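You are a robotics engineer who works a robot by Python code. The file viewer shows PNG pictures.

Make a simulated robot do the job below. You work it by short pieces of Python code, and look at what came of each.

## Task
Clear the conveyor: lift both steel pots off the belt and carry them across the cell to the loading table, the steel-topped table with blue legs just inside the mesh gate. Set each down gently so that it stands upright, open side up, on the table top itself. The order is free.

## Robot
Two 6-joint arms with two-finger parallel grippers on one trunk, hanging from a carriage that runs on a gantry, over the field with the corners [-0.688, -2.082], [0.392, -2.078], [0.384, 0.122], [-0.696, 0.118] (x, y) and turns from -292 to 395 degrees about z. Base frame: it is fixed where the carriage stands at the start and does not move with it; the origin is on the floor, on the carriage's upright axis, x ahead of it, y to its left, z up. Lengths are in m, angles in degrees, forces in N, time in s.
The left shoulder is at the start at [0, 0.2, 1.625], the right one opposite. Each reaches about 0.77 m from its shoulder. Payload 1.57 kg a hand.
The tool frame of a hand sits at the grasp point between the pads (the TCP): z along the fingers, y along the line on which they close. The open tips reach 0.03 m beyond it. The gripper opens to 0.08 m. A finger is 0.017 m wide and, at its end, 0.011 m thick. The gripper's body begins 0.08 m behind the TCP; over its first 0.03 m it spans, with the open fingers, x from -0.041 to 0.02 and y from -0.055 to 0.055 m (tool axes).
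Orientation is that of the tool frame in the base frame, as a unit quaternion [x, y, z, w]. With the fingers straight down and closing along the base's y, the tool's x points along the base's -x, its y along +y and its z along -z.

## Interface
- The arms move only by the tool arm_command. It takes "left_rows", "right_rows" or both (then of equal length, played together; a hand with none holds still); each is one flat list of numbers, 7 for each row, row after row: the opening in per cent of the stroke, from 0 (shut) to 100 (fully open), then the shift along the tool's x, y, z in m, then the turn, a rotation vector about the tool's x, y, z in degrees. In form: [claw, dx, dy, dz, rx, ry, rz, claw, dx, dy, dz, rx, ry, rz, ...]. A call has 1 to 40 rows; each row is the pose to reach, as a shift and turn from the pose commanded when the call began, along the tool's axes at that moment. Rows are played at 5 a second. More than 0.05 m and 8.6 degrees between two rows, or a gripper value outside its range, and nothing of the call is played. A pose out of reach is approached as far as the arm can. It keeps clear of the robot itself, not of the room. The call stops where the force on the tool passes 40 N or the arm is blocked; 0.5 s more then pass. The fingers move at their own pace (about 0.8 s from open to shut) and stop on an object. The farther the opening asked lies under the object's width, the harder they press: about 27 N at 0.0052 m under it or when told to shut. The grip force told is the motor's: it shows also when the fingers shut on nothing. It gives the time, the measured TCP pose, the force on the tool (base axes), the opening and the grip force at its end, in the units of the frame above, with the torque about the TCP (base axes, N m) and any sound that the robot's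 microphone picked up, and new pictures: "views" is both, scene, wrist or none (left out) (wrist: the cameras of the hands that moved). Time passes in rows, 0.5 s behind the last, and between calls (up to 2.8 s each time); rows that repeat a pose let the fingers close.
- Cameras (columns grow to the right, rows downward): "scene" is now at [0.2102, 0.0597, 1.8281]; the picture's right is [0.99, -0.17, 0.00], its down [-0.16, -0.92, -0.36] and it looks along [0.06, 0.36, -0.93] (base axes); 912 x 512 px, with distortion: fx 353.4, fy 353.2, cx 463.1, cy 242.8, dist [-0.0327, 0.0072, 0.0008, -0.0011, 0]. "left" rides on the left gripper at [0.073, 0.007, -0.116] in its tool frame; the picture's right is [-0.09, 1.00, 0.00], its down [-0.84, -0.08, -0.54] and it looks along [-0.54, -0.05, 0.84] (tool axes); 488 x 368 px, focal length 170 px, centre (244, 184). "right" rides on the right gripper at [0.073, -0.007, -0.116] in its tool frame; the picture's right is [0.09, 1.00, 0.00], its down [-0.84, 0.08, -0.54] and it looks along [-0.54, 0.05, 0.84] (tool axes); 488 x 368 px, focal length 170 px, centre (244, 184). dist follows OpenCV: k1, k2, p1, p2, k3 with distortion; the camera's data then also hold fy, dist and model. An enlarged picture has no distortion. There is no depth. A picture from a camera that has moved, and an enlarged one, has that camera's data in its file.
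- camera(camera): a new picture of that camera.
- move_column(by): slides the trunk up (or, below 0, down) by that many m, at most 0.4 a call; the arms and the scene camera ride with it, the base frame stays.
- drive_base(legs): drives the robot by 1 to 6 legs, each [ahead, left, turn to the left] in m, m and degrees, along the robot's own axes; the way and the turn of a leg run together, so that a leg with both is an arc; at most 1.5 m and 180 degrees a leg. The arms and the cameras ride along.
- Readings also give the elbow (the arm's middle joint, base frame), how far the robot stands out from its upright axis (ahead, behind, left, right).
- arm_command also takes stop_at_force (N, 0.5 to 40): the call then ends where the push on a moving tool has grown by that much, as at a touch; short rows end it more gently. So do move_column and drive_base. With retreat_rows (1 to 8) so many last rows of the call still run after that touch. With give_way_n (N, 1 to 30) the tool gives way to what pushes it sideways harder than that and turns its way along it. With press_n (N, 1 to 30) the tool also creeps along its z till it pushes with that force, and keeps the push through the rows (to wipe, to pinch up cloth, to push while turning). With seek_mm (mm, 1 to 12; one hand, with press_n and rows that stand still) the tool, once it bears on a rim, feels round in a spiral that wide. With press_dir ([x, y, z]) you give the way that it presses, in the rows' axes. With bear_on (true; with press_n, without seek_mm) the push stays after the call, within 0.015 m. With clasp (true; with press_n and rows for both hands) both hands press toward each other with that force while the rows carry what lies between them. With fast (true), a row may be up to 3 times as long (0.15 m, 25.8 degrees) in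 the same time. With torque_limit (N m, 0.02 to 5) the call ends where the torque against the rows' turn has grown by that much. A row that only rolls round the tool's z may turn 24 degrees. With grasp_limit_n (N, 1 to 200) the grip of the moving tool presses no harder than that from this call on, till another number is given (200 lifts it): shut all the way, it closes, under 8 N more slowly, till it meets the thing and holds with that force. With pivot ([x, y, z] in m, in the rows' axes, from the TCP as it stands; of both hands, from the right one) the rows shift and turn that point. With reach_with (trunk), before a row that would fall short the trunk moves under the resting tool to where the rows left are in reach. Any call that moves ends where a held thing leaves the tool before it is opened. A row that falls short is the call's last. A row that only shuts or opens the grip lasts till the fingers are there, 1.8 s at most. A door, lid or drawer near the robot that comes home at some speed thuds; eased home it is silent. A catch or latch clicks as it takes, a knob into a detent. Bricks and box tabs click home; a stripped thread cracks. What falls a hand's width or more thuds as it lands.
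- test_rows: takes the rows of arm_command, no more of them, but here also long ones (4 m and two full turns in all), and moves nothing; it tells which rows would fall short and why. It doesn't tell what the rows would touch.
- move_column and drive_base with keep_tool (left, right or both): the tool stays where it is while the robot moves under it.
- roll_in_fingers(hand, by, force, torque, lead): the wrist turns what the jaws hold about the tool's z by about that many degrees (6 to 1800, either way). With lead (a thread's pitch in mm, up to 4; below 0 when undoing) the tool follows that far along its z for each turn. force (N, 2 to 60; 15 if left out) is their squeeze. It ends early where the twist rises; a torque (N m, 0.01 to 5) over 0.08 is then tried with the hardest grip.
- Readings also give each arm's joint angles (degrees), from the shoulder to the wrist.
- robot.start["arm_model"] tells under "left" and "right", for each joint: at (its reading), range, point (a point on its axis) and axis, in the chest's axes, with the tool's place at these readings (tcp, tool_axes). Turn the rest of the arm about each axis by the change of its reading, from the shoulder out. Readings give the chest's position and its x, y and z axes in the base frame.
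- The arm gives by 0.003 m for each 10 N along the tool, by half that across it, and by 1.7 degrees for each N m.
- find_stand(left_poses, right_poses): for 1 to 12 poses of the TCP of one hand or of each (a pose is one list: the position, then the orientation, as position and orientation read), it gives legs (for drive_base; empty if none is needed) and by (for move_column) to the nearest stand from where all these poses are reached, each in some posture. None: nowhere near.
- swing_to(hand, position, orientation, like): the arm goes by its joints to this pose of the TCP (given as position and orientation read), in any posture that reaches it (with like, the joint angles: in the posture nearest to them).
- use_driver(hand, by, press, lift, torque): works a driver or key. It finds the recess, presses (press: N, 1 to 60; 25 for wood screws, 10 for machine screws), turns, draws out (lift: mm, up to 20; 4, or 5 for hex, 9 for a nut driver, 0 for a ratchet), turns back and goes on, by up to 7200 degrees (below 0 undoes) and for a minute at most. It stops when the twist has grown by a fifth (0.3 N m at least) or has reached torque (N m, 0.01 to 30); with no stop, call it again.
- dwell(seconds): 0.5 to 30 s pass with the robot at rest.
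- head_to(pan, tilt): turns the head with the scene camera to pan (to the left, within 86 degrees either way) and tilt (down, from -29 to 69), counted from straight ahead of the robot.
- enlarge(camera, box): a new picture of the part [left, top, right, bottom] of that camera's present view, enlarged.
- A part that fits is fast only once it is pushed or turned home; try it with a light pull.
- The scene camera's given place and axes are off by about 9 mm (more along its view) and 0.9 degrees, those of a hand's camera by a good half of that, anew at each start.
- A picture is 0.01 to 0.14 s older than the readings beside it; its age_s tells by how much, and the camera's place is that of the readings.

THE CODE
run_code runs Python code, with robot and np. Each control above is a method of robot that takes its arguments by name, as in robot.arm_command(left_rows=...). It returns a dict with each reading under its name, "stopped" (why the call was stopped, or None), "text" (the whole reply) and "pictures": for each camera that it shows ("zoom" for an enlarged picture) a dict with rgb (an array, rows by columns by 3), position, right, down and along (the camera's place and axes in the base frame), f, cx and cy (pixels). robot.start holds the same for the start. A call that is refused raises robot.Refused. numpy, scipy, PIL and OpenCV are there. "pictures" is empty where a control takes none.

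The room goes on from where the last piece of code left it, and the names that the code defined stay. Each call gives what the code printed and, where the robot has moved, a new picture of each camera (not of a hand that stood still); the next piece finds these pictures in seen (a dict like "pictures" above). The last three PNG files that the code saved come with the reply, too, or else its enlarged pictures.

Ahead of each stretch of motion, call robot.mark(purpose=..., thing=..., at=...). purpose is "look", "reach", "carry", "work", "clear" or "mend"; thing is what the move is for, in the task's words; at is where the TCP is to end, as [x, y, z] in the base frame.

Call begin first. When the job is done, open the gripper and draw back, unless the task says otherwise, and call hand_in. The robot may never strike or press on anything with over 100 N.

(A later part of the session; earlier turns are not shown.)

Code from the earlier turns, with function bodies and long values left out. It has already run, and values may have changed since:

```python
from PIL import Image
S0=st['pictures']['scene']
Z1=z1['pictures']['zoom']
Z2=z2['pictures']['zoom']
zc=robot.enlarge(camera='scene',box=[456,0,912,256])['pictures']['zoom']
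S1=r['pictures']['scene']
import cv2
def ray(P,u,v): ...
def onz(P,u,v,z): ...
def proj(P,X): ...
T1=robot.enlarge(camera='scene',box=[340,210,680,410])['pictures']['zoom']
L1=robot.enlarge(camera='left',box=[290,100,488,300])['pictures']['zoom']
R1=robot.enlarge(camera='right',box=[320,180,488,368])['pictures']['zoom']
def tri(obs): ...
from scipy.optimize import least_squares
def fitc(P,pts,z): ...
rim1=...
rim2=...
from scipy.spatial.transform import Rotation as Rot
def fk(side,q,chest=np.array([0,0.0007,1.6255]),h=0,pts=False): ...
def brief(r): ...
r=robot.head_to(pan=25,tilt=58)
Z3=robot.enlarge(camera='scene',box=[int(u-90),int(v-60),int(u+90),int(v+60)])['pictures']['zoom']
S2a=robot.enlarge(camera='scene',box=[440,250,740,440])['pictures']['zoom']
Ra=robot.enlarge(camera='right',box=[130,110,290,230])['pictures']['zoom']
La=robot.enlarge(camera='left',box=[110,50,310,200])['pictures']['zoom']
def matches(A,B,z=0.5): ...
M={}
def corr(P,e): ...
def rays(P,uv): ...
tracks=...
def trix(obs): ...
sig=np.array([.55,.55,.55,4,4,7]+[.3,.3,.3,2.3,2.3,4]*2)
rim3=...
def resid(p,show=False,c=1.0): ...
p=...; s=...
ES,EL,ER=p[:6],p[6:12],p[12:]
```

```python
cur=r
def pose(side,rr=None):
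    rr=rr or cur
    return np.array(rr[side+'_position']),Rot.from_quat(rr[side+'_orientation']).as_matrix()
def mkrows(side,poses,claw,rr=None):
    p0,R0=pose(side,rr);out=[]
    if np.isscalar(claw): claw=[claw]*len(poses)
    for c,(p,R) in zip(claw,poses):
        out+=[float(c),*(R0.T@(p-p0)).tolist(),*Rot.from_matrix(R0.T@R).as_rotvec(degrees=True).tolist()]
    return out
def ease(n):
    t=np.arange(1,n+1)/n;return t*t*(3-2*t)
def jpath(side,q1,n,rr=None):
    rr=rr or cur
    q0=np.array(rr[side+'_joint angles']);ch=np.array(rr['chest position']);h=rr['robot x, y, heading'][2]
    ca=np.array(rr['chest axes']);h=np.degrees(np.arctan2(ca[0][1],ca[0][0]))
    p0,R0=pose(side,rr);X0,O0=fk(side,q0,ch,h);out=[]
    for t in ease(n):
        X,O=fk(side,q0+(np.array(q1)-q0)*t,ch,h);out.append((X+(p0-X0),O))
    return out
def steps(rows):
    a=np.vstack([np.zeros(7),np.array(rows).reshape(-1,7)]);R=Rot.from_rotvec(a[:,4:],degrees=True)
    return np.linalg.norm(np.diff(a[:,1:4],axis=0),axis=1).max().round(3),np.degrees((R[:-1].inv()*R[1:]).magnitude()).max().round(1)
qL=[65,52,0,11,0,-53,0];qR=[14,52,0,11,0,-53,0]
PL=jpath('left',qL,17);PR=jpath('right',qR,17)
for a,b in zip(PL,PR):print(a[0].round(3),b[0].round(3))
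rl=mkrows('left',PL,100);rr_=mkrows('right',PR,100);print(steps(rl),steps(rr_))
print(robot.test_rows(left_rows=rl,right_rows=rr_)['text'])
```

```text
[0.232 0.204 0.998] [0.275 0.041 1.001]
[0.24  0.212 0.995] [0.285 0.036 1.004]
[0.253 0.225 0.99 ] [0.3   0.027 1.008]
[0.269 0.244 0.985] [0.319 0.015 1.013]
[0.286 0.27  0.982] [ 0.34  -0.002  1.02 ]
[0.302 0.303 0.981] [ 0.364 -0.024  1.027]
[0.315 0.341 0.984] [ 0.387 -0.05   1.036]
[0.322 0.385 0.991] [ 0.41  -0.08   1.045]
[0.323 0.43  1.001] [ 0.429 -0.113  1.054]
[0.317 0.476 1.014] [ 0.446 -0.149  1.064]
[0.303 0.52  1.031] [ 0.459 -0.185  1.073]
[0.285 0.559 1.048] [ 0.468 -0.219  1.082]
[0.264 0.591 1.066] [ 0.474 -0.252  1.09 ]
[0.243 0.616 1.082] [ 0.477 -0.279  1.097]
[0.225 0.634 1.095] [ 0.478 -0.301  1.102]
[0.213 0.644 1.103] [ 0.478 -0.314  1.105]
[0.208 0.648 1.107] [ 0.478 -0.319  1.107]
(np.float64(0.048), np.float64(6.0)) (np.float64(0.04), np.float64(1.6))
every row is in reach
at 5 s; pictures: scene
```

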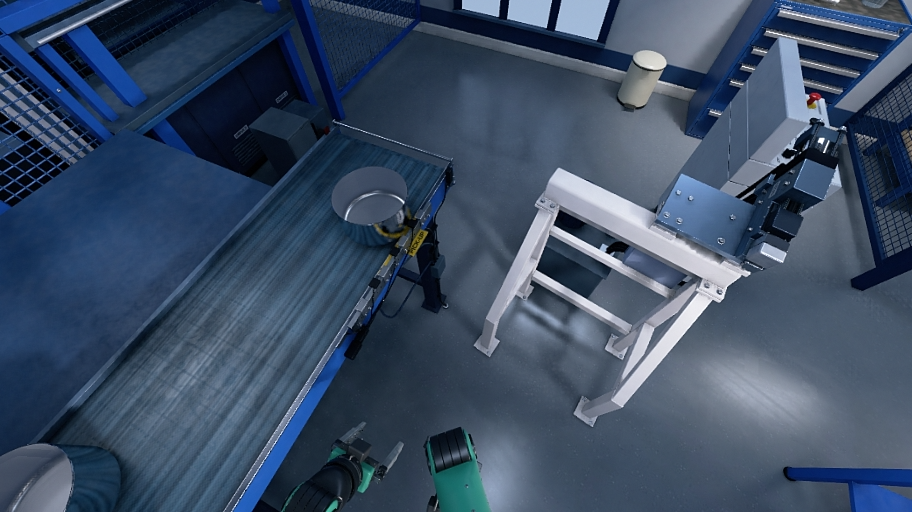

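```python
def ss(t): t=np.clip(t,0,1);return t*t*(3-2*t)
n=19;q0=np.array(cur['left_joint angles']);p0,R0=pose('left');X0,_=fk('left',q0);PL=[]
for t in np.arange(1,n+1)/n:
    w=np.array([ss(t),ss(t/.8),0,ss(t),0,ss(t),0])
    q=q0+(np.array(qL)-q0)*w
    X,O=fk('left',q);PL.append((X+p0-X0,O))
PR=jpath('right',qR,n)
for a in PL:print(a[0].round(3),np.degrees(np.arccos(-a[1][2,2])).round(1))
rl=mkrows('left',PL,100);rr_=mkrows('right',PR,100);print(steps(rl),steps(rr_))
t=robot.test_rows(left_rows=rl,right_rows=rr_)['text'];print(t)
if t.strip()=='every row is in reach' and steps(rl)[0]<.05 and min(a[0][2] for a in PL if a[0][1]>.34)>1.02:
    robot.mark(purpose='reach',thing='steel pots on the belt',at=PL[-1][0].tolist())
    cur=robot.arm_command(left_rows=rl,right_rows=rr_,views='both');brief(cur);A1=cur['pictures']
```

```text
[0.235 0.203 1.   ] 28.8
[0.251 0.21  1.001] 29.2
[0.276 0.222 1.003] 29.9
[0.307 0.241 1.008] 30.6
[0.341 0.268 1.017] 31.4
[0.375 0.304 1.029] 32.1
[0.404 0.348 1.046] 32.6
[0.425 0.398 1.066] 32.9
[0.436 0.452 1.089] 32.8
[0.436 0.507 1.112] 32.3
[0.423 0.558 1.133] 31.3
[0.401 0.602 1.149] 29.7
[0.37  0.636 1.159] 27.4
[0.334 0.658 1.158] 24.3
[0.295 0.665 1.147] 20.4
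[0.258 0.661 1.129] 16.1
[0.231 0.654 1.117] 12.8
[0.214 0.65  1.109] 10.7
[0.208 0.648 1.107] 10.0
(np.float64(0.06), np.float64(5.4)) (np.float64(0.036), np.float64(1.4))
every row is in reach
at 5 s; pictures: scene
```

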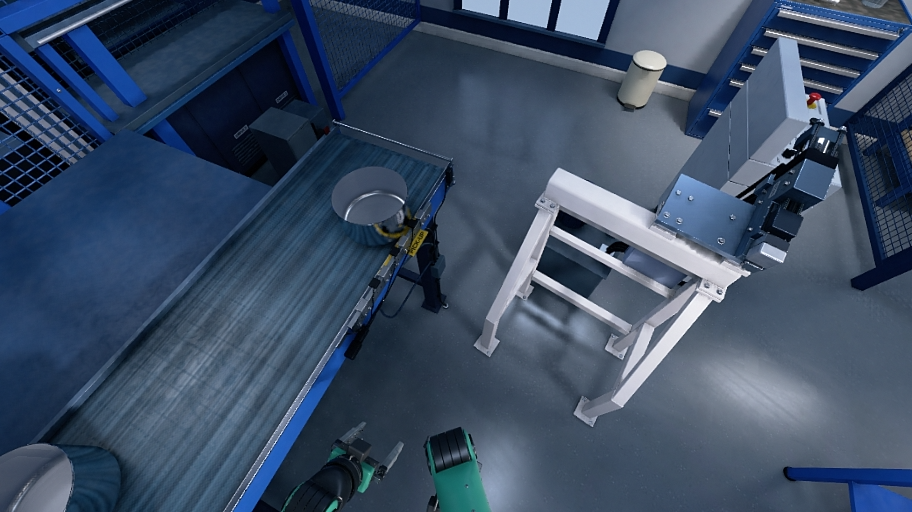

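```python
n=21;PL=[]
for t in np.arange(1,n+1)/n:
    w=np.array([ss(t),ss(t/.88),0,ss(t),0,ss(t),0])
    X,O=fk('left',q0+(np.array(qL)-q0)*w);PL.append((X+p0-X0,O))
PR=jpath('right',qR,n)
print([a[0].round(3).tolist() for a in PL])
rl=mkrows('left',PL,100);rr_=mkrows('right',PR,100);print(steps(rl),steps(rr_))
t=robot.test_rows(left_rows=rl,right_rows=rr_)['text'];print(t)
if t.strip()=='every row is in reach' and steps(rl)[0]<.05 and min(a[0][2] for a in PL if a[0][1]>.37)>1.02:
    robot.mark(purpose='reach',thing='steel pots on the belt',at=PL[-1][0].tolist())
    cur=robot.arm_command(left_rows=rl,right_rows=rr_,views='both');brief(cur);A1=cur['pictures']
```

```text
[[0.232, 0.203, 0.999], [0.242, 0.208, 0.998], [0.257, 0.217, 0.998], [0.277, 0.231, 0.997], [0.299, 0.25, 0.999], [0.323, 0.275, 1.002], [0.345, 0.306, 1.008], [0.365, 0.342, 1.017], [0.379, 0.383, 1.028], [0.388, 0.427, 1.042], [0.389, 0.472, 1.058], [0.383, 0.516, 1.074], [0.369, 0.556, 1.091], [0.35, 0.592, 1.105], [0.326, 0.621, 1.117], [0.3, 0.642, 1.125], [0.274, 0.654, 1.127], [0.249, 0.658, 1.124], [0.227, 0.653, 1.115], [0.213, 0.649, 1.109], [0.208, 0.648, 1.107]]
(np.float64(0.048), np.float64(4.7)) (np.float64(0.033), np.float64(1.3))
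every row is in reach
stopped None
time 9.6
left_position [0.207, 0.646, 1.1076]
left_orientation [-0.536, 0.84, 0.046, 0.074]
left_force [1.1, -0.8, -0.2]
left_ft_torque [0.0, -0.03, 0.03]
left_width 0.0802
left_gripper_force 0.0
left_joint angles [65.0, 53.8, 0.0, 7.1, 0.1, -51.0, -0.1]
right_position [0.4771, -0.3178, 1.1064]
right_orientation [0.12, 0.989, -0.011, 0.089]
right_force [0.1, -0.3, -0.5]
right_ft_torque [0.02, 0.0, 0.03]
right_width 0.0799
right_gripper_force 0.0
right_joint angles [14.0, 54.7, 0.0, 4.8, 0.0, -49.3, -0.2]
trunk travel left (down, up) [-0.624, 0.012]
robot x, y, heading [-0.0007, -0.0005, 0.1]
chest position [-0.0001, 0.0007, 1.625]
at 10 s; pictures: scene, right, left
```

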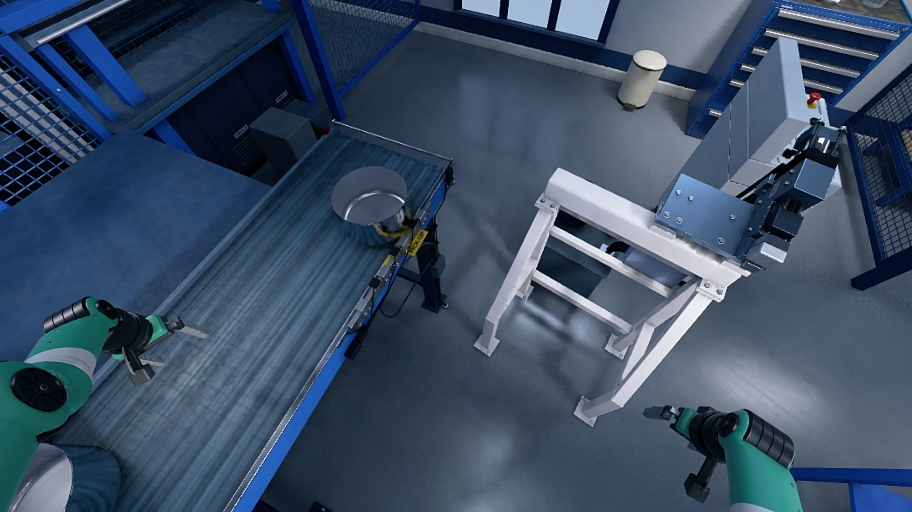

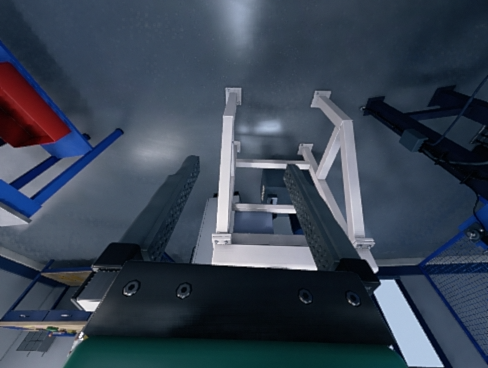

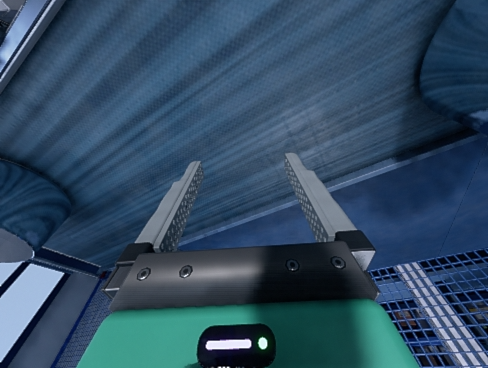

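```python
from PIL import ImageDraw
def circ(c,z,r=.11,n=72):
    a=np.linspace(0,2*np.pi,n,endpoint=False);return np.stack([c[0]+r*np.cos(a),c[1]+r*np.sin(a),np.full(n,z)],1)
def overlay(P,sets,name,sc=2):
    im=Image.fromarray(P['rgb']).resize((P['rgb'].shape[1]*sc,P['rgb'].shape[0]*sc),Image.LANCZOS);d=ImageDraw.Draw(im)
    for X,col in sets:
        X=np.atleast_2d(X);X=X[(X-P['position'])@P['along']>.01]
        if len(X):
            for u,v in proj(P,X): u=(u+.5)*sc;v=(v+.5)*sc;d.ellipse([u-1.2,v-1.2,u+1.2,v+1.2],fill=col)
    im.save(name)
C1=np.array([-.151,.748]);C2=np.array([.768,.545])
sets=[(circ(C1,1.04),'red'),(circ(C2,1.04),'red'),(circ(C1,.91),'yellow'),(circ(C2,.91),'yellow')]
overlay(corr(A1['left'],EL),sets,'o1.png')
Lb=robot.enlarge(camera='left',box=[0,140,160,280])['pictures']['zoom']
overlay(corr(Lb,EL),sets,'o2.png')
```

```text
at 10 s; pictures: o1.png, o2.png
```

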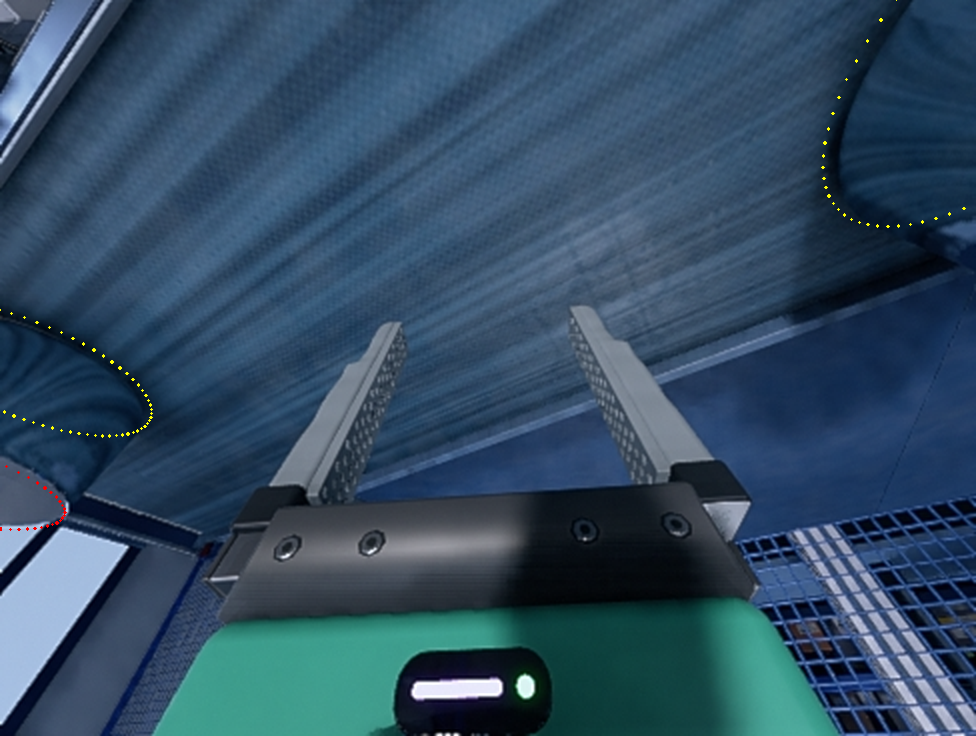

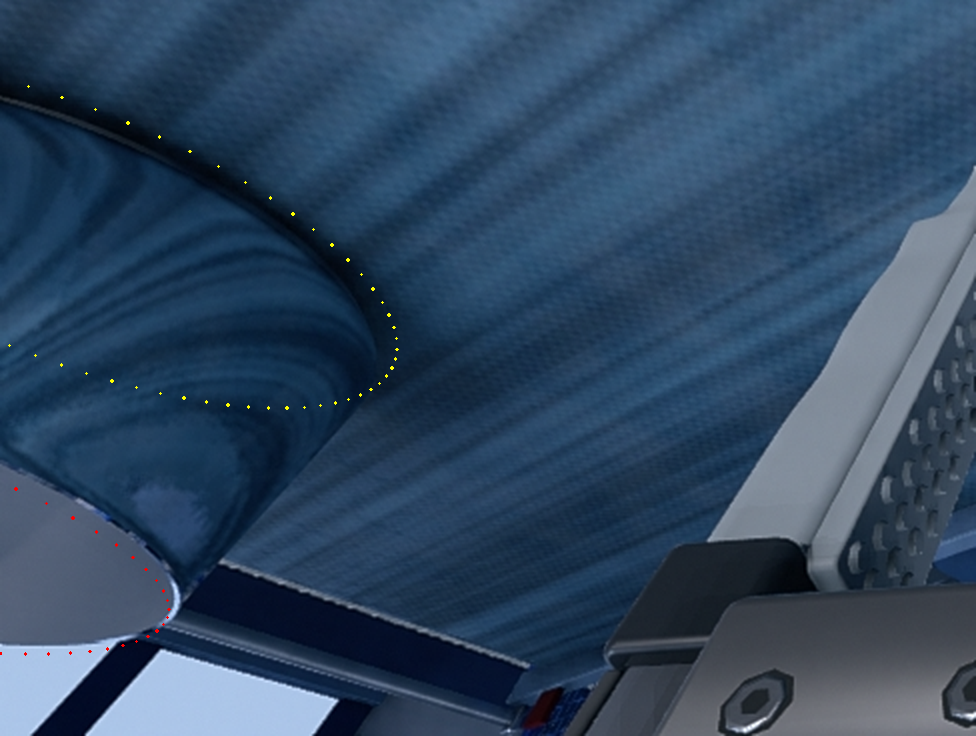

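```python
def rot2(h): h=np.radians(h);return np.array([[np.cos(h),-np.sin(h)],[np.sin(h),np.cos(h)]])
def leg(a,b):
    d=rot2(a[2]).T@(np.array(b[:2])-np.array(a[:2]));th=np.radians(b[2]-a[2])
    if abs(th)>1e-6:
        V=np.array([[np.sin(th),-(1-np.cos(th))],[1-np.cos(th),np.sin(th)]])/th;d=np.linalg.solve(V,d)
    return [float(d[0]),float(d[1]),float(b[2]-a[2])]
def rel(side,rr=None):
    rr=rr or cur;b=rr['robot x, y, heading'];return rot2(b[2]).T@(np.array(rr[side+'_position'][:2])-b[:2])
C1=np.array([-.155,.753]);G=C1+[.111,0]
c=G-rot2(25)@rel('left');lg=leg(cur['robot x, y, heading'],[*c,25]);print(c,lg)
robot.mark(purpose='reach',thing='first steel pot',at=[*G,1.107])
cur=robot.drive_base(legs=[lg]);brief(cur)
B1s=cur['pictures']['scene'];B1l=robot.camera(camera='left')['pictures']['left']
sets=[(circ(C1,1.035,.111),'red'),(circ(C1,.915,.111),'yellow')]
overlay(corr(B1l,EL),sets,'o1.png')
```

```text
[0.03980661 0.07914691] [0.057295189907621544, 0.06948767809939671, 24.9]
stopped None
time 11.5
left_position [-0.0426, 0.7526, 1.1067]
left_orientation [-0.703, 0.706, 0.061, 0.063]
left_force [-0.1, 0.5, 0.7]
left_ft_torque [0.02, 0.01, 0.0]
left_width 0.0802
left_gripper_force 0.0
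left_joint angles [65.0, 53.7, 0.0, 7.3, 0.1, -51.1, -0.1]
right_position [0.6069, -0.0088, 1.1075]
right_orientation [-0.096, 0.991, 0.007, 0.088]
right_force [-0.7, -0.9, -0.1]
right_ft_torque [-0.04, 0.01, -0.02]
right_width 0.0799
right_gripper_force 0.1
right_joint angles [14.0, 54.5, 0.0, 5.4, 0.0, -49.6, -0.1]
trunk travel left (down, up) [-0.624, 0.012]
robot x, y, heading [0.0383, 0.079, 24.7]
chest position [0.0389, 0.0809, 1.6242]
at 12 s; pictures: scene, right, left, o1.png
```

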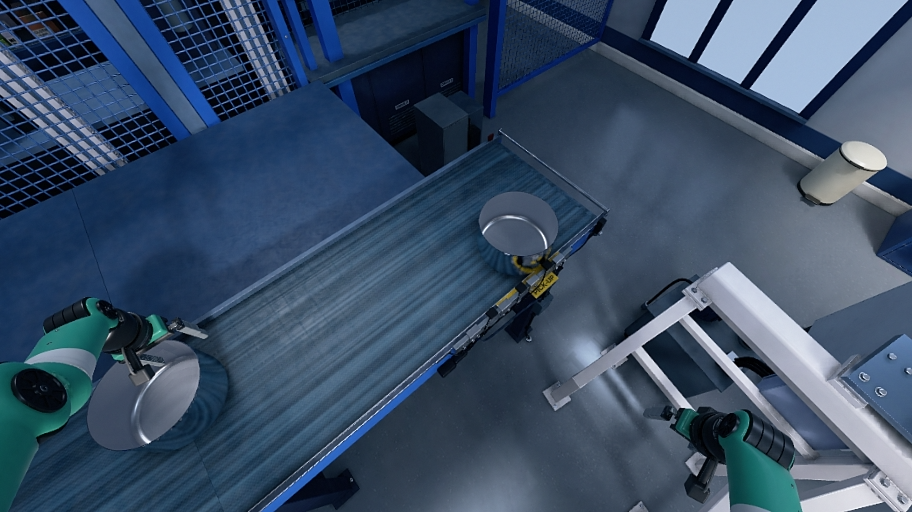

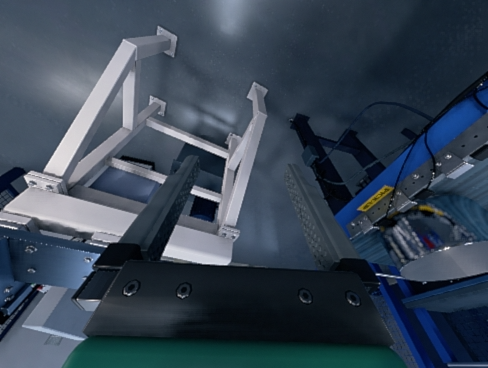

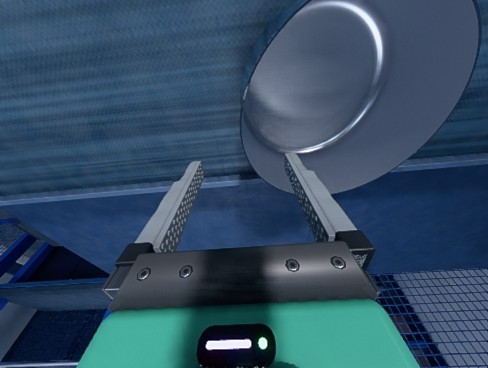

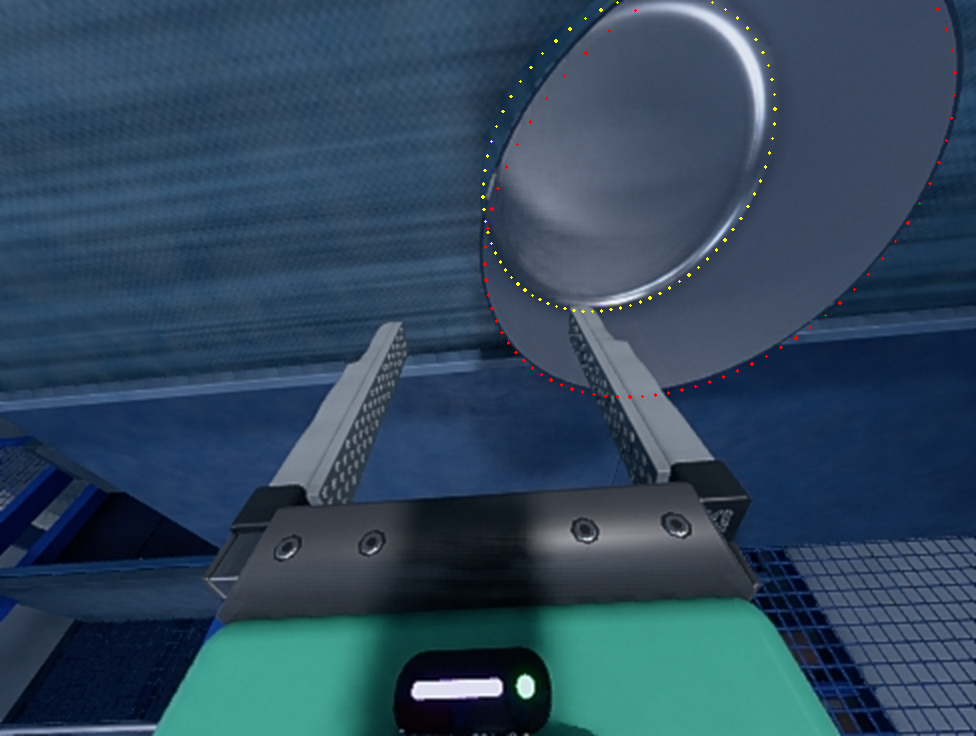

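```python
from scipy.ndimage import map_coordinates,gaussian_filter
rimL=np.array([(482,255),(487,200),(515,128),(560,62),(610,12),(953,5),(961,60),(953,125),(925,195),(880,258),(820,315),(750,360),(690,383),(560,383),(520,358),(492,315)])/2-.5
Ps=robot.enlarge(camera='scene',box=[70,310,250,470])['pictures']['zoom']
Pr=robot.enlarge(camera='right',box=[370,190,488,300])['pictures']['zoom']
for z in (1.025,1.03,1.035,1.04):
    print(z,fitc(corr(B1l,EL),rimL,z),fitc(corr(Z1,ES),rim1,z)[0])
overlay(corr(Ps,ES),[(circ(C1,1.035,.111),'red')],'o1.png',1)
overlay(corr(Pr,ER),[(circ([.772,.548],1.035,.111),'red')],'o2.png',2)
```

```text
1.025 (array([-0.159 ,  0.7535,  0.1176]), np.float64(0.0015)) [-0.1579  0.7608  0.1126]
1.03 (array([-0.1561,  0.751 ,  0.1144]), np.float64(0.0014)) [-0.1555  0.7564  0.1119]
1.035 (array([-0.1532,  0.7485,  0.1113]), np.float64(0.0014)) [-0.1532  0.752   0.1112]
1.04 (array([-0.1503,  0.7459,  0.1082]), np.float64(0.0014)) [-0.1509  0.7476  0.1105]
at 12 s; pictures: o1.png, o2.png
```

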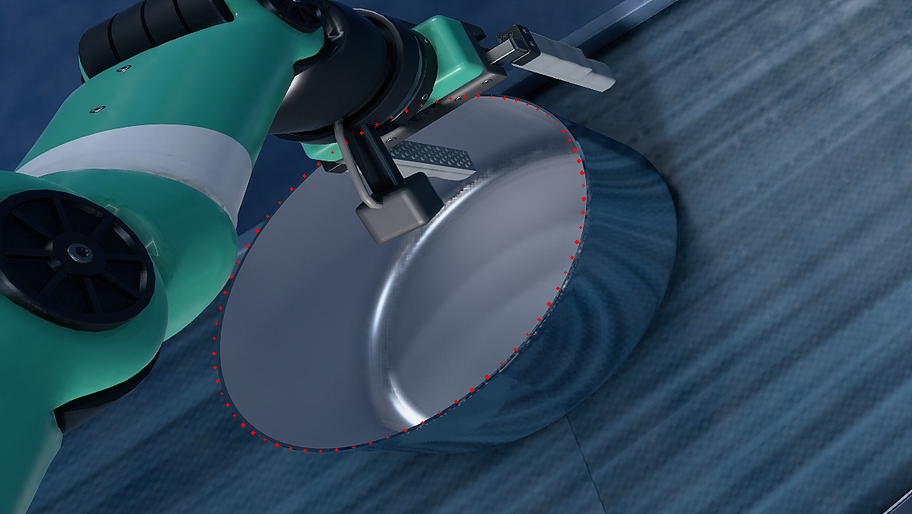

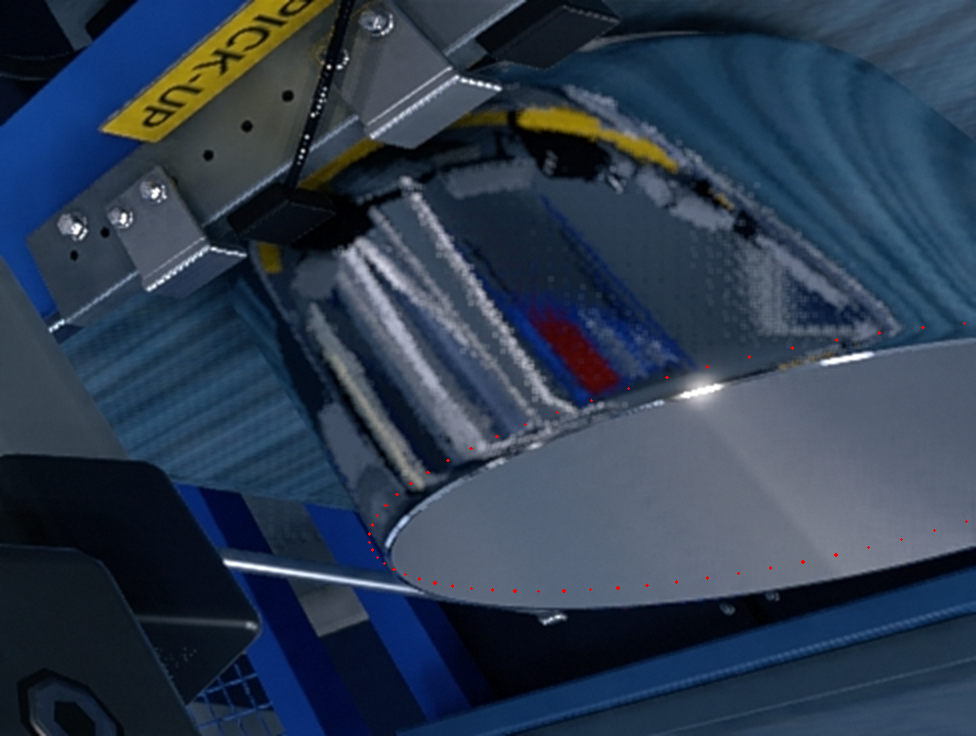

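```python
C1=np.array([-.153,.750])
robot.mark(purpose='reach',thing='first steel pot',at=[-.0426,.7526,.994])
cur=robot.move_column(by=-.113);brief(cur)
if cur['stopped'] is None:
    cur=robot.arm_command(left_rows=[0,0,0,0,0,0,0],views='both');print();brief(cur);G1=cur
```

```text
stopped None
time 13.4
left_position [-0.0419, 0.7544, 0.9948]
left_orientation [-0.703, 0.705, 0.061, 0.062]
left_force [-0.1, 1.1, 0.0]
left_ft_torque [0.02, -0.02, 0.02]
left_width 0.0802
left_gripper_force 0.1
left_joint angles [65.0, 54.3, 0.0, 6.3, 0.1, -50.6, 0.0]
right_position [0.6087, -0.008, 0.9938]
right_orientation [-0.095, 0.991, 0.008, 0.089]
right_force [1.1, -0.4, -0.5]
right_ft_torque [0.02, -0.02, 0.0]
right_width 0.0799
right_gripper_force 0.1
right_joint angles [14.1, 54.6, 0.0, 5.3, 0.0, -49.6, -0.2]
trunk travel left (down, up) [-0.511, 0.125]
robot x, y, heading [0.0384, 0.0793, 24.7]
chest position [0.0399, 0.0802, 1.5113]

stopped None
time 14.6
left_position [-0.0435, 0.7542, 0.9951]
left_orientation [0.705, -0.704, -0.063, -0.061]
left_force [-3.3, -0.4, 0.4]
left_ft_torque [0.0, 0.14, 0.12]
left_width 0.004
left_gripper_force 27.2
left_joint angles [64.9, 54.2, 0.0, 6.4, -0.3, -50.6, 0.5]
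right_position [0.6075, -0.0091, 0.9936]
right_orientation [-0.095, 0.991, 0.009, 0.089]
right_force [-0.2, -0.5, 0.7]
right_ft_torque [0.0, 0.01, 0.02]
right_width 0.0799
right_gripper_force 0.0
right_joint angles [14.1, 54.5, 0.0, 5.4, 0.0, -49.7, -0.2]
trunk travel left (down, up) [-0.511, 0.125]
robot x, y, heading [0.0384, 0.0793, 24.7]
chest position [0.0396, 0.0802, 1.5113]
at 15 s; pictures: scene, right, left
```

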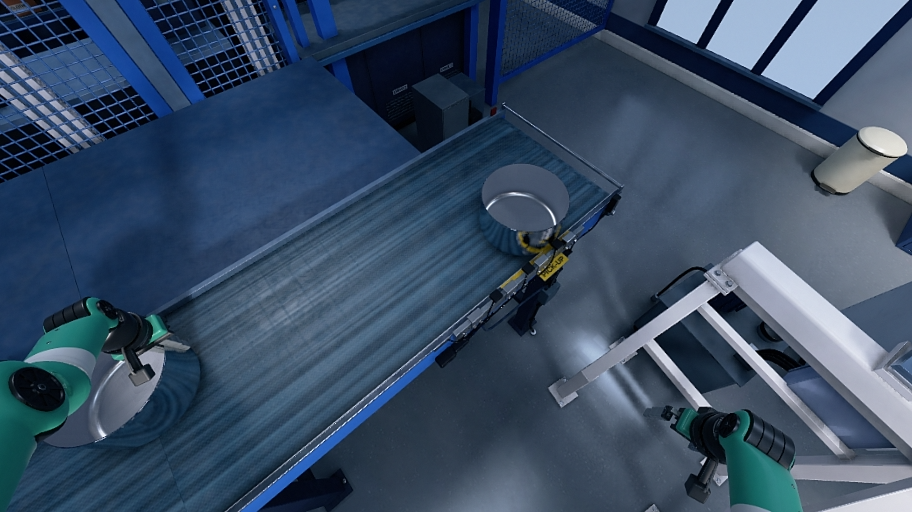

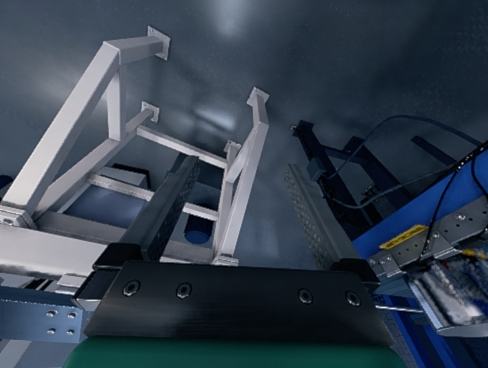

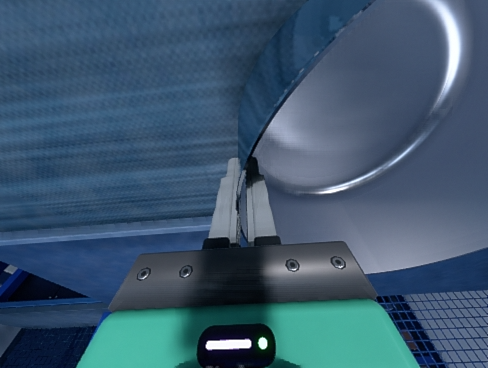

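```python
robot.mark(purpose='carry',thing='first steel pot',at=[-.0435,.7542,1.115])
cur=robot.move_column(by=.12);brief(cur)
H1=robot.camera(camera='left')['pictures']['left']
d=np.abs(H1['rgb'].astype(int)-G1['pictures']['left']['rgb']).mean(2)
```

```text
stopped None
time 16.7
left_position [-0.0405, 0.7513, 1.1138]
left_orientation [-0.704, 0.705, 0.058, 0.065]
left_force [-0.3, -0.1, -10.3]
left_ft_torque [0.06, -1.12, -0.01]
left_width 0.0045
left_gripper_force 27.4
left_joint angles [65.0, 55.4, 0.0, 3.6, 0.6, -48.9, -0.2]
right_position [0.6086, -0.0096, 1.1139]
right_orientation [-0.095, 0.991, 0.008, 0.089]
right_force [-0.1, -0.8, -0.7]
right_ft_torque [0.0, -0.04, 0.01]
right_width 0.0799
right_gripper_force 0.0
right_joint angles [14.1, 54.3, 0.0, 5.8, 0.0, -49.9, -0.2]
trunk travel left (down, up) [-0.631, 0.005]
robot x, y, heading [0.0384, 0.0793, 24.7]
chest position [0.0416, 0.0792, 1.6293]
at 17 s; pictures: scene, right, left
```

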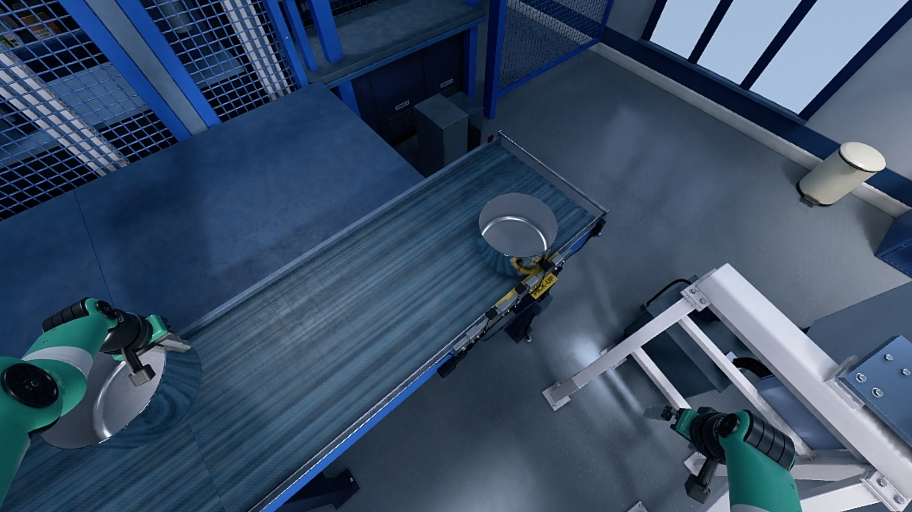

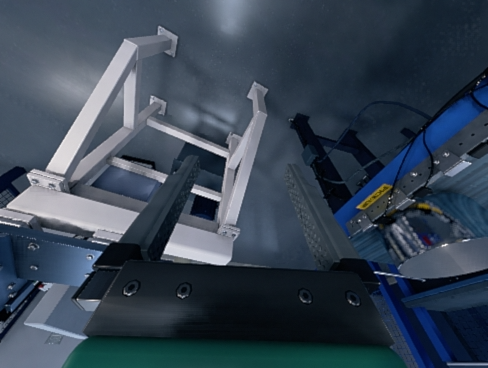

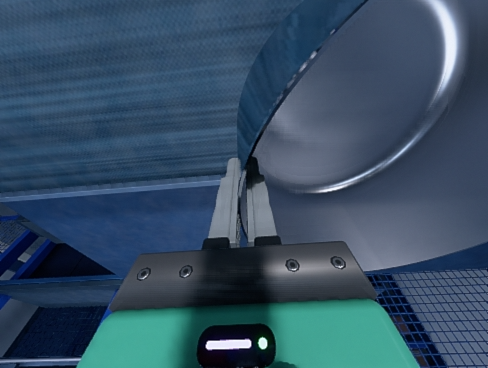

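```python
def fitpose(P,pts,R0,c0,r=.111):
    # rim circle of known radius: centre (3) and tilt (2)
    D=rays(P,pts);o=P['position']
    def f(p):
        n=Rot.from_rotvec([p[3],p[4],0]).apply([0,0,1]);t=((p[:3]-o)@n)/(D@n);X=o+D*t[:,None]
        return (np.linalg.norm(X-p[:3],axis=1)-r)/t
    s=least_squares(f,[*c0,0,0]);return s.x[:3].round(4),np.degrees(s.x[3:]).round(2)
S3=seen['scene']
Z4=robot.enlarge(camera='scene',box=[455,175,595,295])['pictures']['zoom']
for z in (1.03,1.035,1.04):print(z,fitc(corr(Z2,ES),rim2,z)[0],fitc(corr(Z3,ES),rim3,z)[0])
C2=np.array([.771,.548])
overlay(corr(Z4,ES),[(circ(C2,1.035,.111),'red')],'o1.png',1)
b0=cur['robot x, y, heading'];aR=np.radians(90-14.0)
G2=C2+.111*np.array([-np.sin(aR),np.cos(aR)]);c2=G2-rot2(90)@rel('right');lg=leg(b0,[*c2,90]);print(G2,c2,lg)
def along(b,lg,t):
    th=np.radians(lg[2])*t
    V=np.eye(2) if abs(th)<1e-9 else np.array([[np.sin(th),-(1-np.cos(th))],[1-np.cos(th),np.sin(th)]])/th
    return np.array([*(np.array(b[:2])+rot2(b[2])@V@(np.array(lg[:2])*t)),b[2]+lg[2]*t])
relP1=rot2(b0[2]).T@(C1-b0[:2])
for t in np.linspace(0,1,7):
    b=along(b0,lg,t);print(b.round(3),'pot1',(b[:2]+rot2(b[2])@relP1).round(3),'L',(b[:2]+rot2(b[2])@rel('left')).round(3),'R',(b[:2]+rot2(b[2])@rel('right')).round(3))
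pe=b[:2]+rot2(b[2])@relP1
overlay(corr(S0,ES),[(circ(pe,.91,.111),'red'),(circ(pe,0.,.111),'yellow')],'o2.png',1)
```

```text
1.03 [0.7737 0.5511 0.1114] [0.7753 0.5511 0.1112]
1.035 [0.7702 0.548  0.1107] [0.7721 0.5478 0.1105]
1.04 [0.7667 0.5449 0.11  ] [0.769  0.5446 0.1098]
[0.66329717 0.57485333] [0.34426299 0.09397035] [0.1873429377333935, -0.2636559204921101, 65.3]
[ 0.038  0.079 24.7  ] pot1 [-0.153  0.75 ] L [-0.041  0.751] R [ 0.609 -0.01 ]
[ 0.087  0.057 35.583] pot1 [-0.227  0.68 ] L [-0.117  0.702] R [0.664 0.077]
[ 0.14   0.044 46.467] pot1 [-0.287  0.596] L [-0.183  0.639] R [0.702 0.173]
[ 0.193  0.042 57.35 ] pot1 [-0.33   0.503] L [-0.236  0.565] R [0.722 0.275]
[ 0.247  0.05  68.233] pot1 [-0.354  0.404] L [-0.273  0.482] R [0.721 0.378]
[ 0.298  0.067 79.117] pot1 [-0.359  0.302] L [-0.295  0.394] R [0.702 0.479]
[ 0.344  0.094 90.   ] pot1 [-0.345  0.2  ] L [-0.299  0.303] R [0.663 0.575]
at 17 s; pictures: o1.png, o2.png
```

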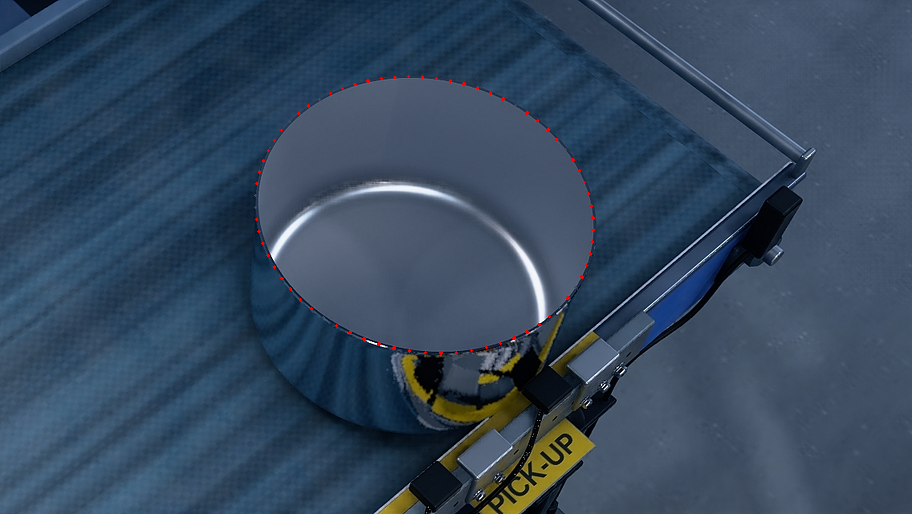

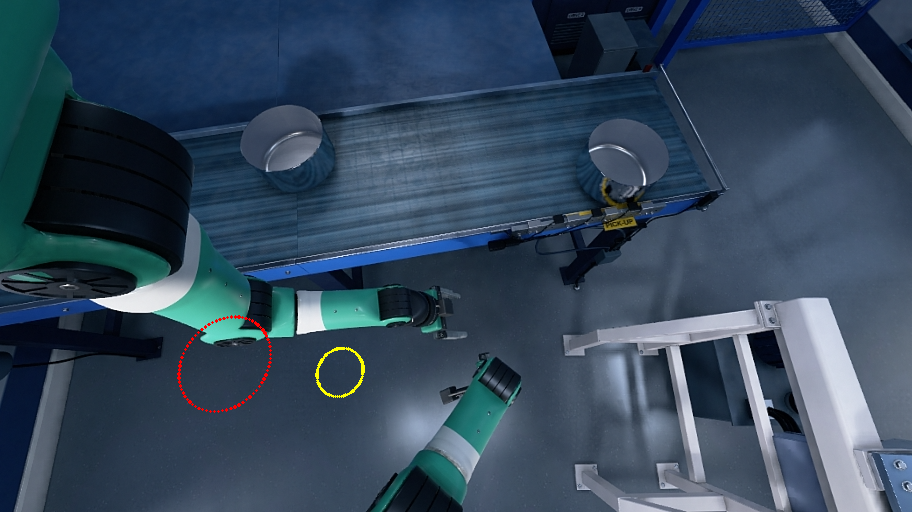

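```python
robot.mark(purpose='reach',thing='second steel pot',at=[*G2,1.114])
cur=robot.drive_base(legs=[lg]);brief(cur)
B2s=cur['pictures']['scene'];B2r=robot.camera(camera='right')['pictures']['right']
overlay(corr(B2r,ER),[(circ(C2,1.035,.111),'red')],'o1.png')
```

```text
stopped None
time 20.6
left_position [-0.2977, 0.2995, 1.1135]
left_orientation [0.973, -0.214, -0.085, -0.021]
left_force [-0.2, -0.1, -11.5]
left_ft_torque [1.12, -0.39, 0.01]
left_width 0.0045
left_gripper_force 26.4
left_joint angles [64.9, 55.6, 0.0, 3.0, 0.4, -48.6, -0.4]
right_position [0.6632, 0.5738, 1.114]
right_orientation [-0.616, 0.782, 0.055, 0.07]
right_force [-0.1, 0.8, 0.3]
right_ft_torque [0.01, 0.01, 0.01]
right_width 0.0799
right_gripper_force 0.1
right_joint angles [14.1, 54.5, 0.0, 5.2, 0.0, -49.5, -0.2]
trunk travel left (down, up) [-0.63, 0.006]
robot x, y, heading [0.3496, 0.0977, 90.2]
chest position [0.3464, 0.0949, 1.632]
at 21 s; pictures: scene, right, left, o1.png
```

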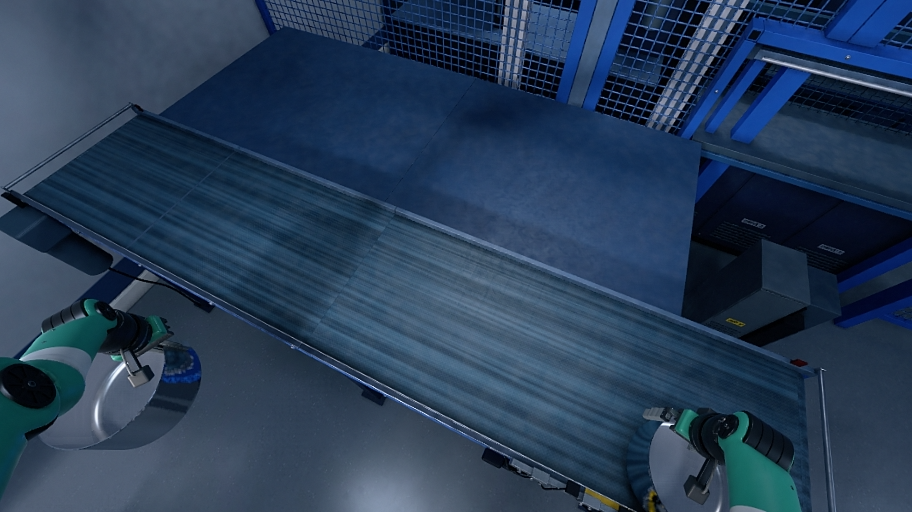

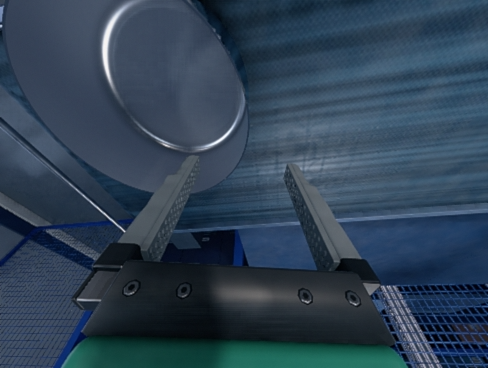

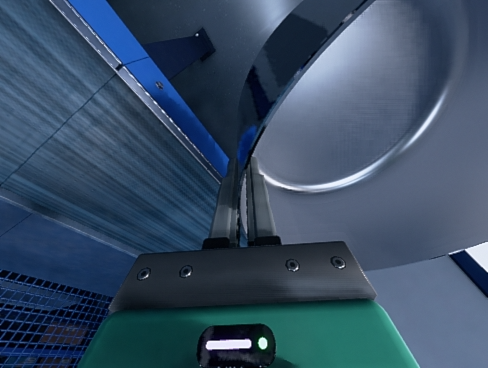

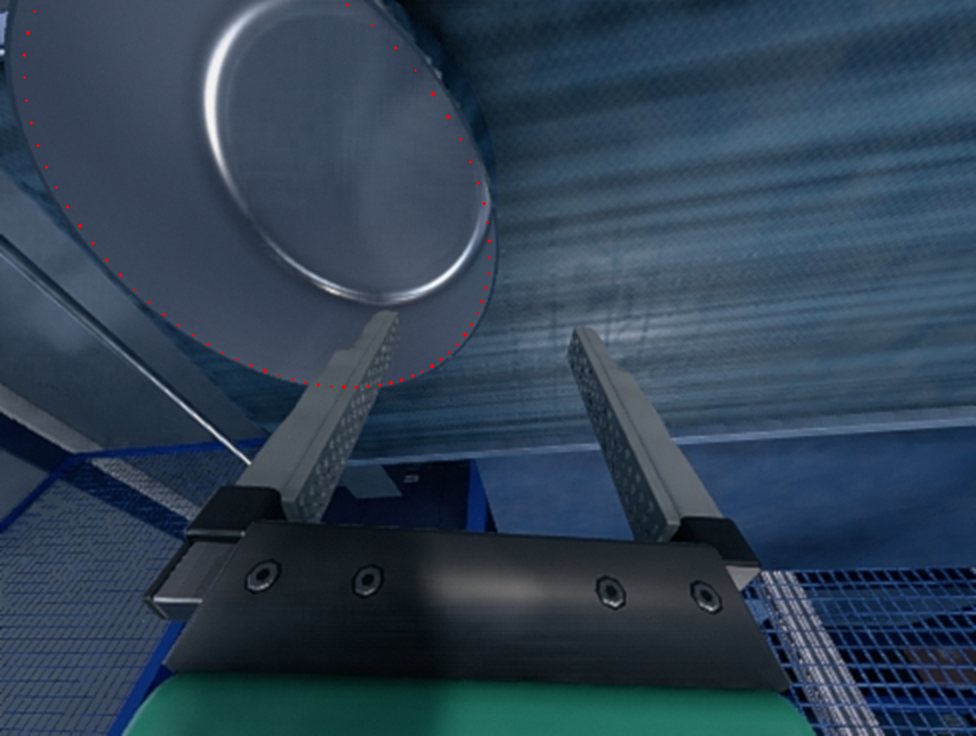

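```python
rimR=np.array([(10,8),(6,50),(15,115),(42,180),(85,245),(140,305),(200,349),(270,379),(420,378),(465,342),(490,292),(498,240),(488,180),(462,118),(428,62),(385,8)])/2-.5
pR,RR=pose('right')
for z in (1.035,1.04,1.045):
    f,e=fitc(corr(B2r,ER),rimR,z);d=f[:2]-pR[:2];y=RR[:2,1]/np.linalg.norm(RR[:2,1]);print(z,f,e,'radial gap',np.linalg.norm(d)-f[2],'along',d@np.array([y[1],-y[0]]))
print(RR.round(3))
# clearance of the carried pot from the conveyor's side
print([onz(corr(B2s,ES),u,v,.93).round(3) for u,v in [(130,258),(293,344),(440,422)]])
```

```text
1.035 [0.772  0.548  0.1166] 0.0028 radial gap -0.004782827794654013 along 0.0003984354965214691
1.04 [0.7686 0.5462 0.1134] 0.0028 radial gap -0.004446248343620646 along -0.00214778207340365
1.045 [0.7652 0.5444 0.1102] 0.0027 radial gap -0.00404746823556211 along -0.004693999643328742
[[-0.23  -0.972  0.042]
 [-0.957  0.234  0.172]
 [-0.177 -0.    -0.984]]
[array([-0.794,  0.416,  0.93 ]), array([-0.183,  0.421,  0.93 ]), array([0.243, 0.42 , 0.93 ])]
at 21 s; pictures: none, as the robot has not moved
```

```python
robot.mark(purpose='reach',thing='second steel pot',at=[.660,.5745,.994])
cur=robot.move_column(by=-.12);brief(cur)
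if cur['stopped'] is None:
    cur=robot.arm_command(right_rows=[60,0,.003,0,0,0,0, 0,0,.003,0,0,0,0, 0,0,.003,0,0,0,0],views='both');print();brief(cur);G2r=cur
```

```text
stopped None
time 22.6
left_position [-0.2972, 0.3012, 0.9946]
left_orientation [0.973, -0.214, -0.085, -0.021]
left_force [0.6, 0.8, -10.6]
left_ft_torque [1.11, -0.42, 0.01]
left_width 0.0045
left_gripper_force 27.1
left_joint angles [64.7, 56.2, 0.0, 1.6, 0.3, -47.8, -0.1]
right_position [0.6621, 0.5752, 0.9938]
right_orientation [-0.617, 0.782, 0.054, 0.071]
right_force [-0.2, 0.0, -0.6]
right_ft_torque [-0.03, 0.01, 0.04]
right_width 0.0799
right_gripper_force 0.2
right_joint angles [14.1, 54.7, 0.0, 4.9, 0.0, -49.3, -0.2]
trunk travel left (down, up) [-0.51, 0.126]
robot x, y, heading [0.3496, 0.0977, 90.2]
chest position [0.3461, 0.0951, 1.5108]

stopped None
time 23.9
left_position [-0.2968, 0.3008, 0.9941]
left_orientation [0.973, -0.214, -0.085, -0.021]
left_force [0.4, 0.5, -11.7]
left_ft_torque [1.08, -0.4, 0.0]
left_width 0.0045
left_gripper_force 26.8
left_joint angles [64.8, 56.2, 0.0, 1.7, 0.3, -47.8, -0.2]
right_position [0.661, 0.5748, 0.9946]
right_orientation [-0.611, 0.786, 0.049, 0.075]
right_force [1.4, -1.9, 0.5]
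right_ft_torque [-0.08, -0.29, -0.48]
right_width 0.0044
right_gripper_force 26.8
right_joint angles [13.3, 54.5, 0.0, 5.2, -1.3, -49.4, 2.2]
trunk travel left (down, up) [-0.51, 0.126]
robot x, y, heading [0.3496, 0.0977, 90.2]
chest position [0.3462, 0.0948, 1.5107]
at 24 s; pictures: scene, right, left
```

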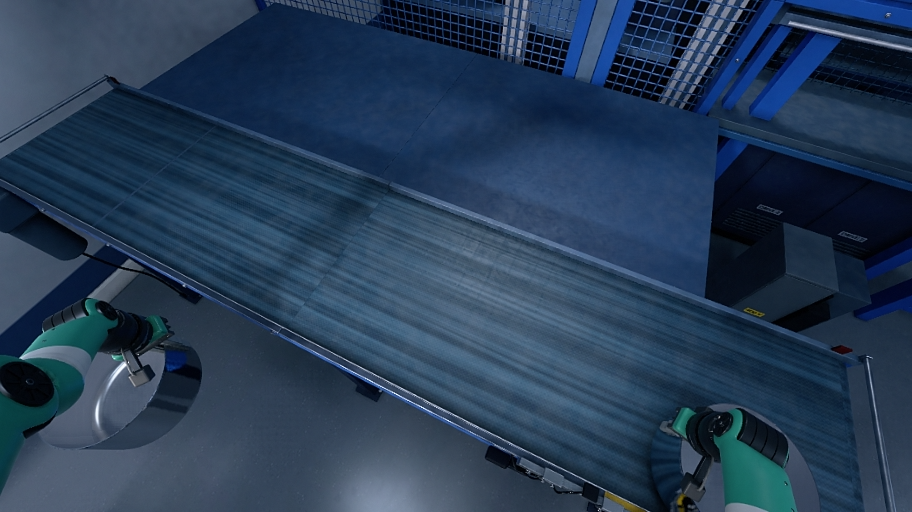

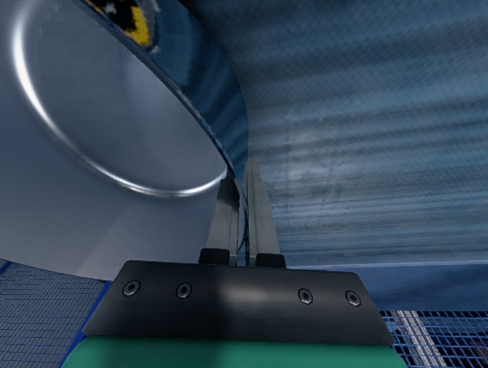

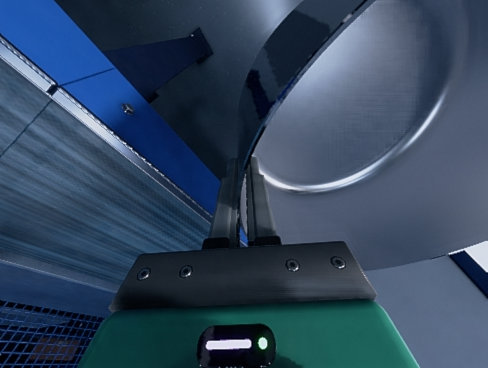

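```python
robot.mark(purpose='carry',thing='second steel pot',at=[.661,.5748,1.114])
cur=robot.move_column(by=.12);brief(cur)
# table from the corrected head view
T1c=corr(T1,ES);S1c=corr(S1,ES)
print('feet',onz(T1c,161,404,.01).round(3),onz(T1c,670,475,.01).round(3))
for z in (.76,.78,.8,.82,.84):
    print(z,[onz(T1c,u,v,z).round(3)[:2] for u,v in [(94,151),(795,225),(751,102),(154,49)]],'leg tops',onz(T1c,122,184,z-.09).round(3)[:2],onz(T1c,753,255,z-.09).round(3)[:2],'sq',[onz(T1c,u,v,z).round(3)[:2] for u,v in [(483,188),(636,203),(621,113),(485,101)]])
```

```text
stopped None
time 25.9
left_position [-0.2962, 0.3003, 1.1151]
left_orientation [0.973, -0.214, -0.085, -0.021]
left_force [0.6, 0.5, -11.3]
left_ft_torque [1.15, -0.41, -0.01]
left_width 0.0045
left_gripper_force 27.4
left_joint angles [64.7, 56.1, 0.0, 1.8, 0.3, -47.9, -0.1]
right_position [0.6591, 0.5744, 1.1148]
right_orientation [-0.618, 0.781, 0.058, 0.07]
right_force [-0.5, 0.2, -11.2]
right_ft_torque [0.31, 1.14, 0.05]
right_width 0.0044
right_gripper_force 27.3
right_joint angles [13.6, 55.9, 0.0, 1.8, 0.0, -47.4, 0.2]
trunk travel left (down, up) [-0.63, 0.006]
robot x, y, heading [0.3496, 0.0977, 90.2]
chest position [0.3471, 0.0948, 1.6317]
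feet [ 0.824 -1.346  0.01 ] [-0.363 -1.354  0.01 ]
0.76 [array([ 0.889, -1.377]), array([-0.424, -1.384]), array([-0.429, -1.765]), array([ 0.893, -1.755])] leg tops [ 0.848 -1.388] [-0.377 -1.391] sq [array([ 0.13 , -1.392]), array([-0.149, -1.397]), array([-0.151, -1.679]), array([ 0.132, -1.675])]
0.78 [array([ 0.877, -1.354]), array([-0.412, -1.361]), array([-0.418, -1.735]), array([ 0.881, -1.725])] leg tops [ 0.838 -1.367] [-0.367 -1.369] sq [array([ 0.132, -1.369]), array([-0.142, -1.374]), array([-0.144, -1.65 ]), array([ 0.134, -1.646])]
0.8 [array([ 0.865, -1.331]), array([-0.401, -1.338]), array([-0.406, -1.706]), array([ 0.868, -1.695])] leg tops [ 0.827 -1.346] [-0.357 -1.348] sq [array([ 0.133, -1.346]), array([-0.136, -1.35 ]), array([-0.137, -1.622]), array([ 0.135, -1.618])]
0.82 [array([ 0.853, -1.308]), array([-0.389, -1.315]), array([-0.395, -1.676]), array([ 0.856, -1.666])] leg tops [ 0.817 -1.324] [-0.347 -1.326] sq [array([ 0.135, -1.323]), array([-0.129, -1.327]), array([-0.131, -1.593]), array([ 0.136, -1.59 ])]
0.84 [array([ 0.841, -1.285]), array([-0.378, -1.292]), array([-0.383, -1.646]), array([ 0.844, -1.636])] leg tops [ 0.806 -1.303] [-0.338 -1.305] sq [array([ 0.136, -1.299]), array([-0.123, -1.304]), array([-0.124, -1.565]), array([ 0.138, -1.561])]
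at 26 s; pictures: scene, right, left
```

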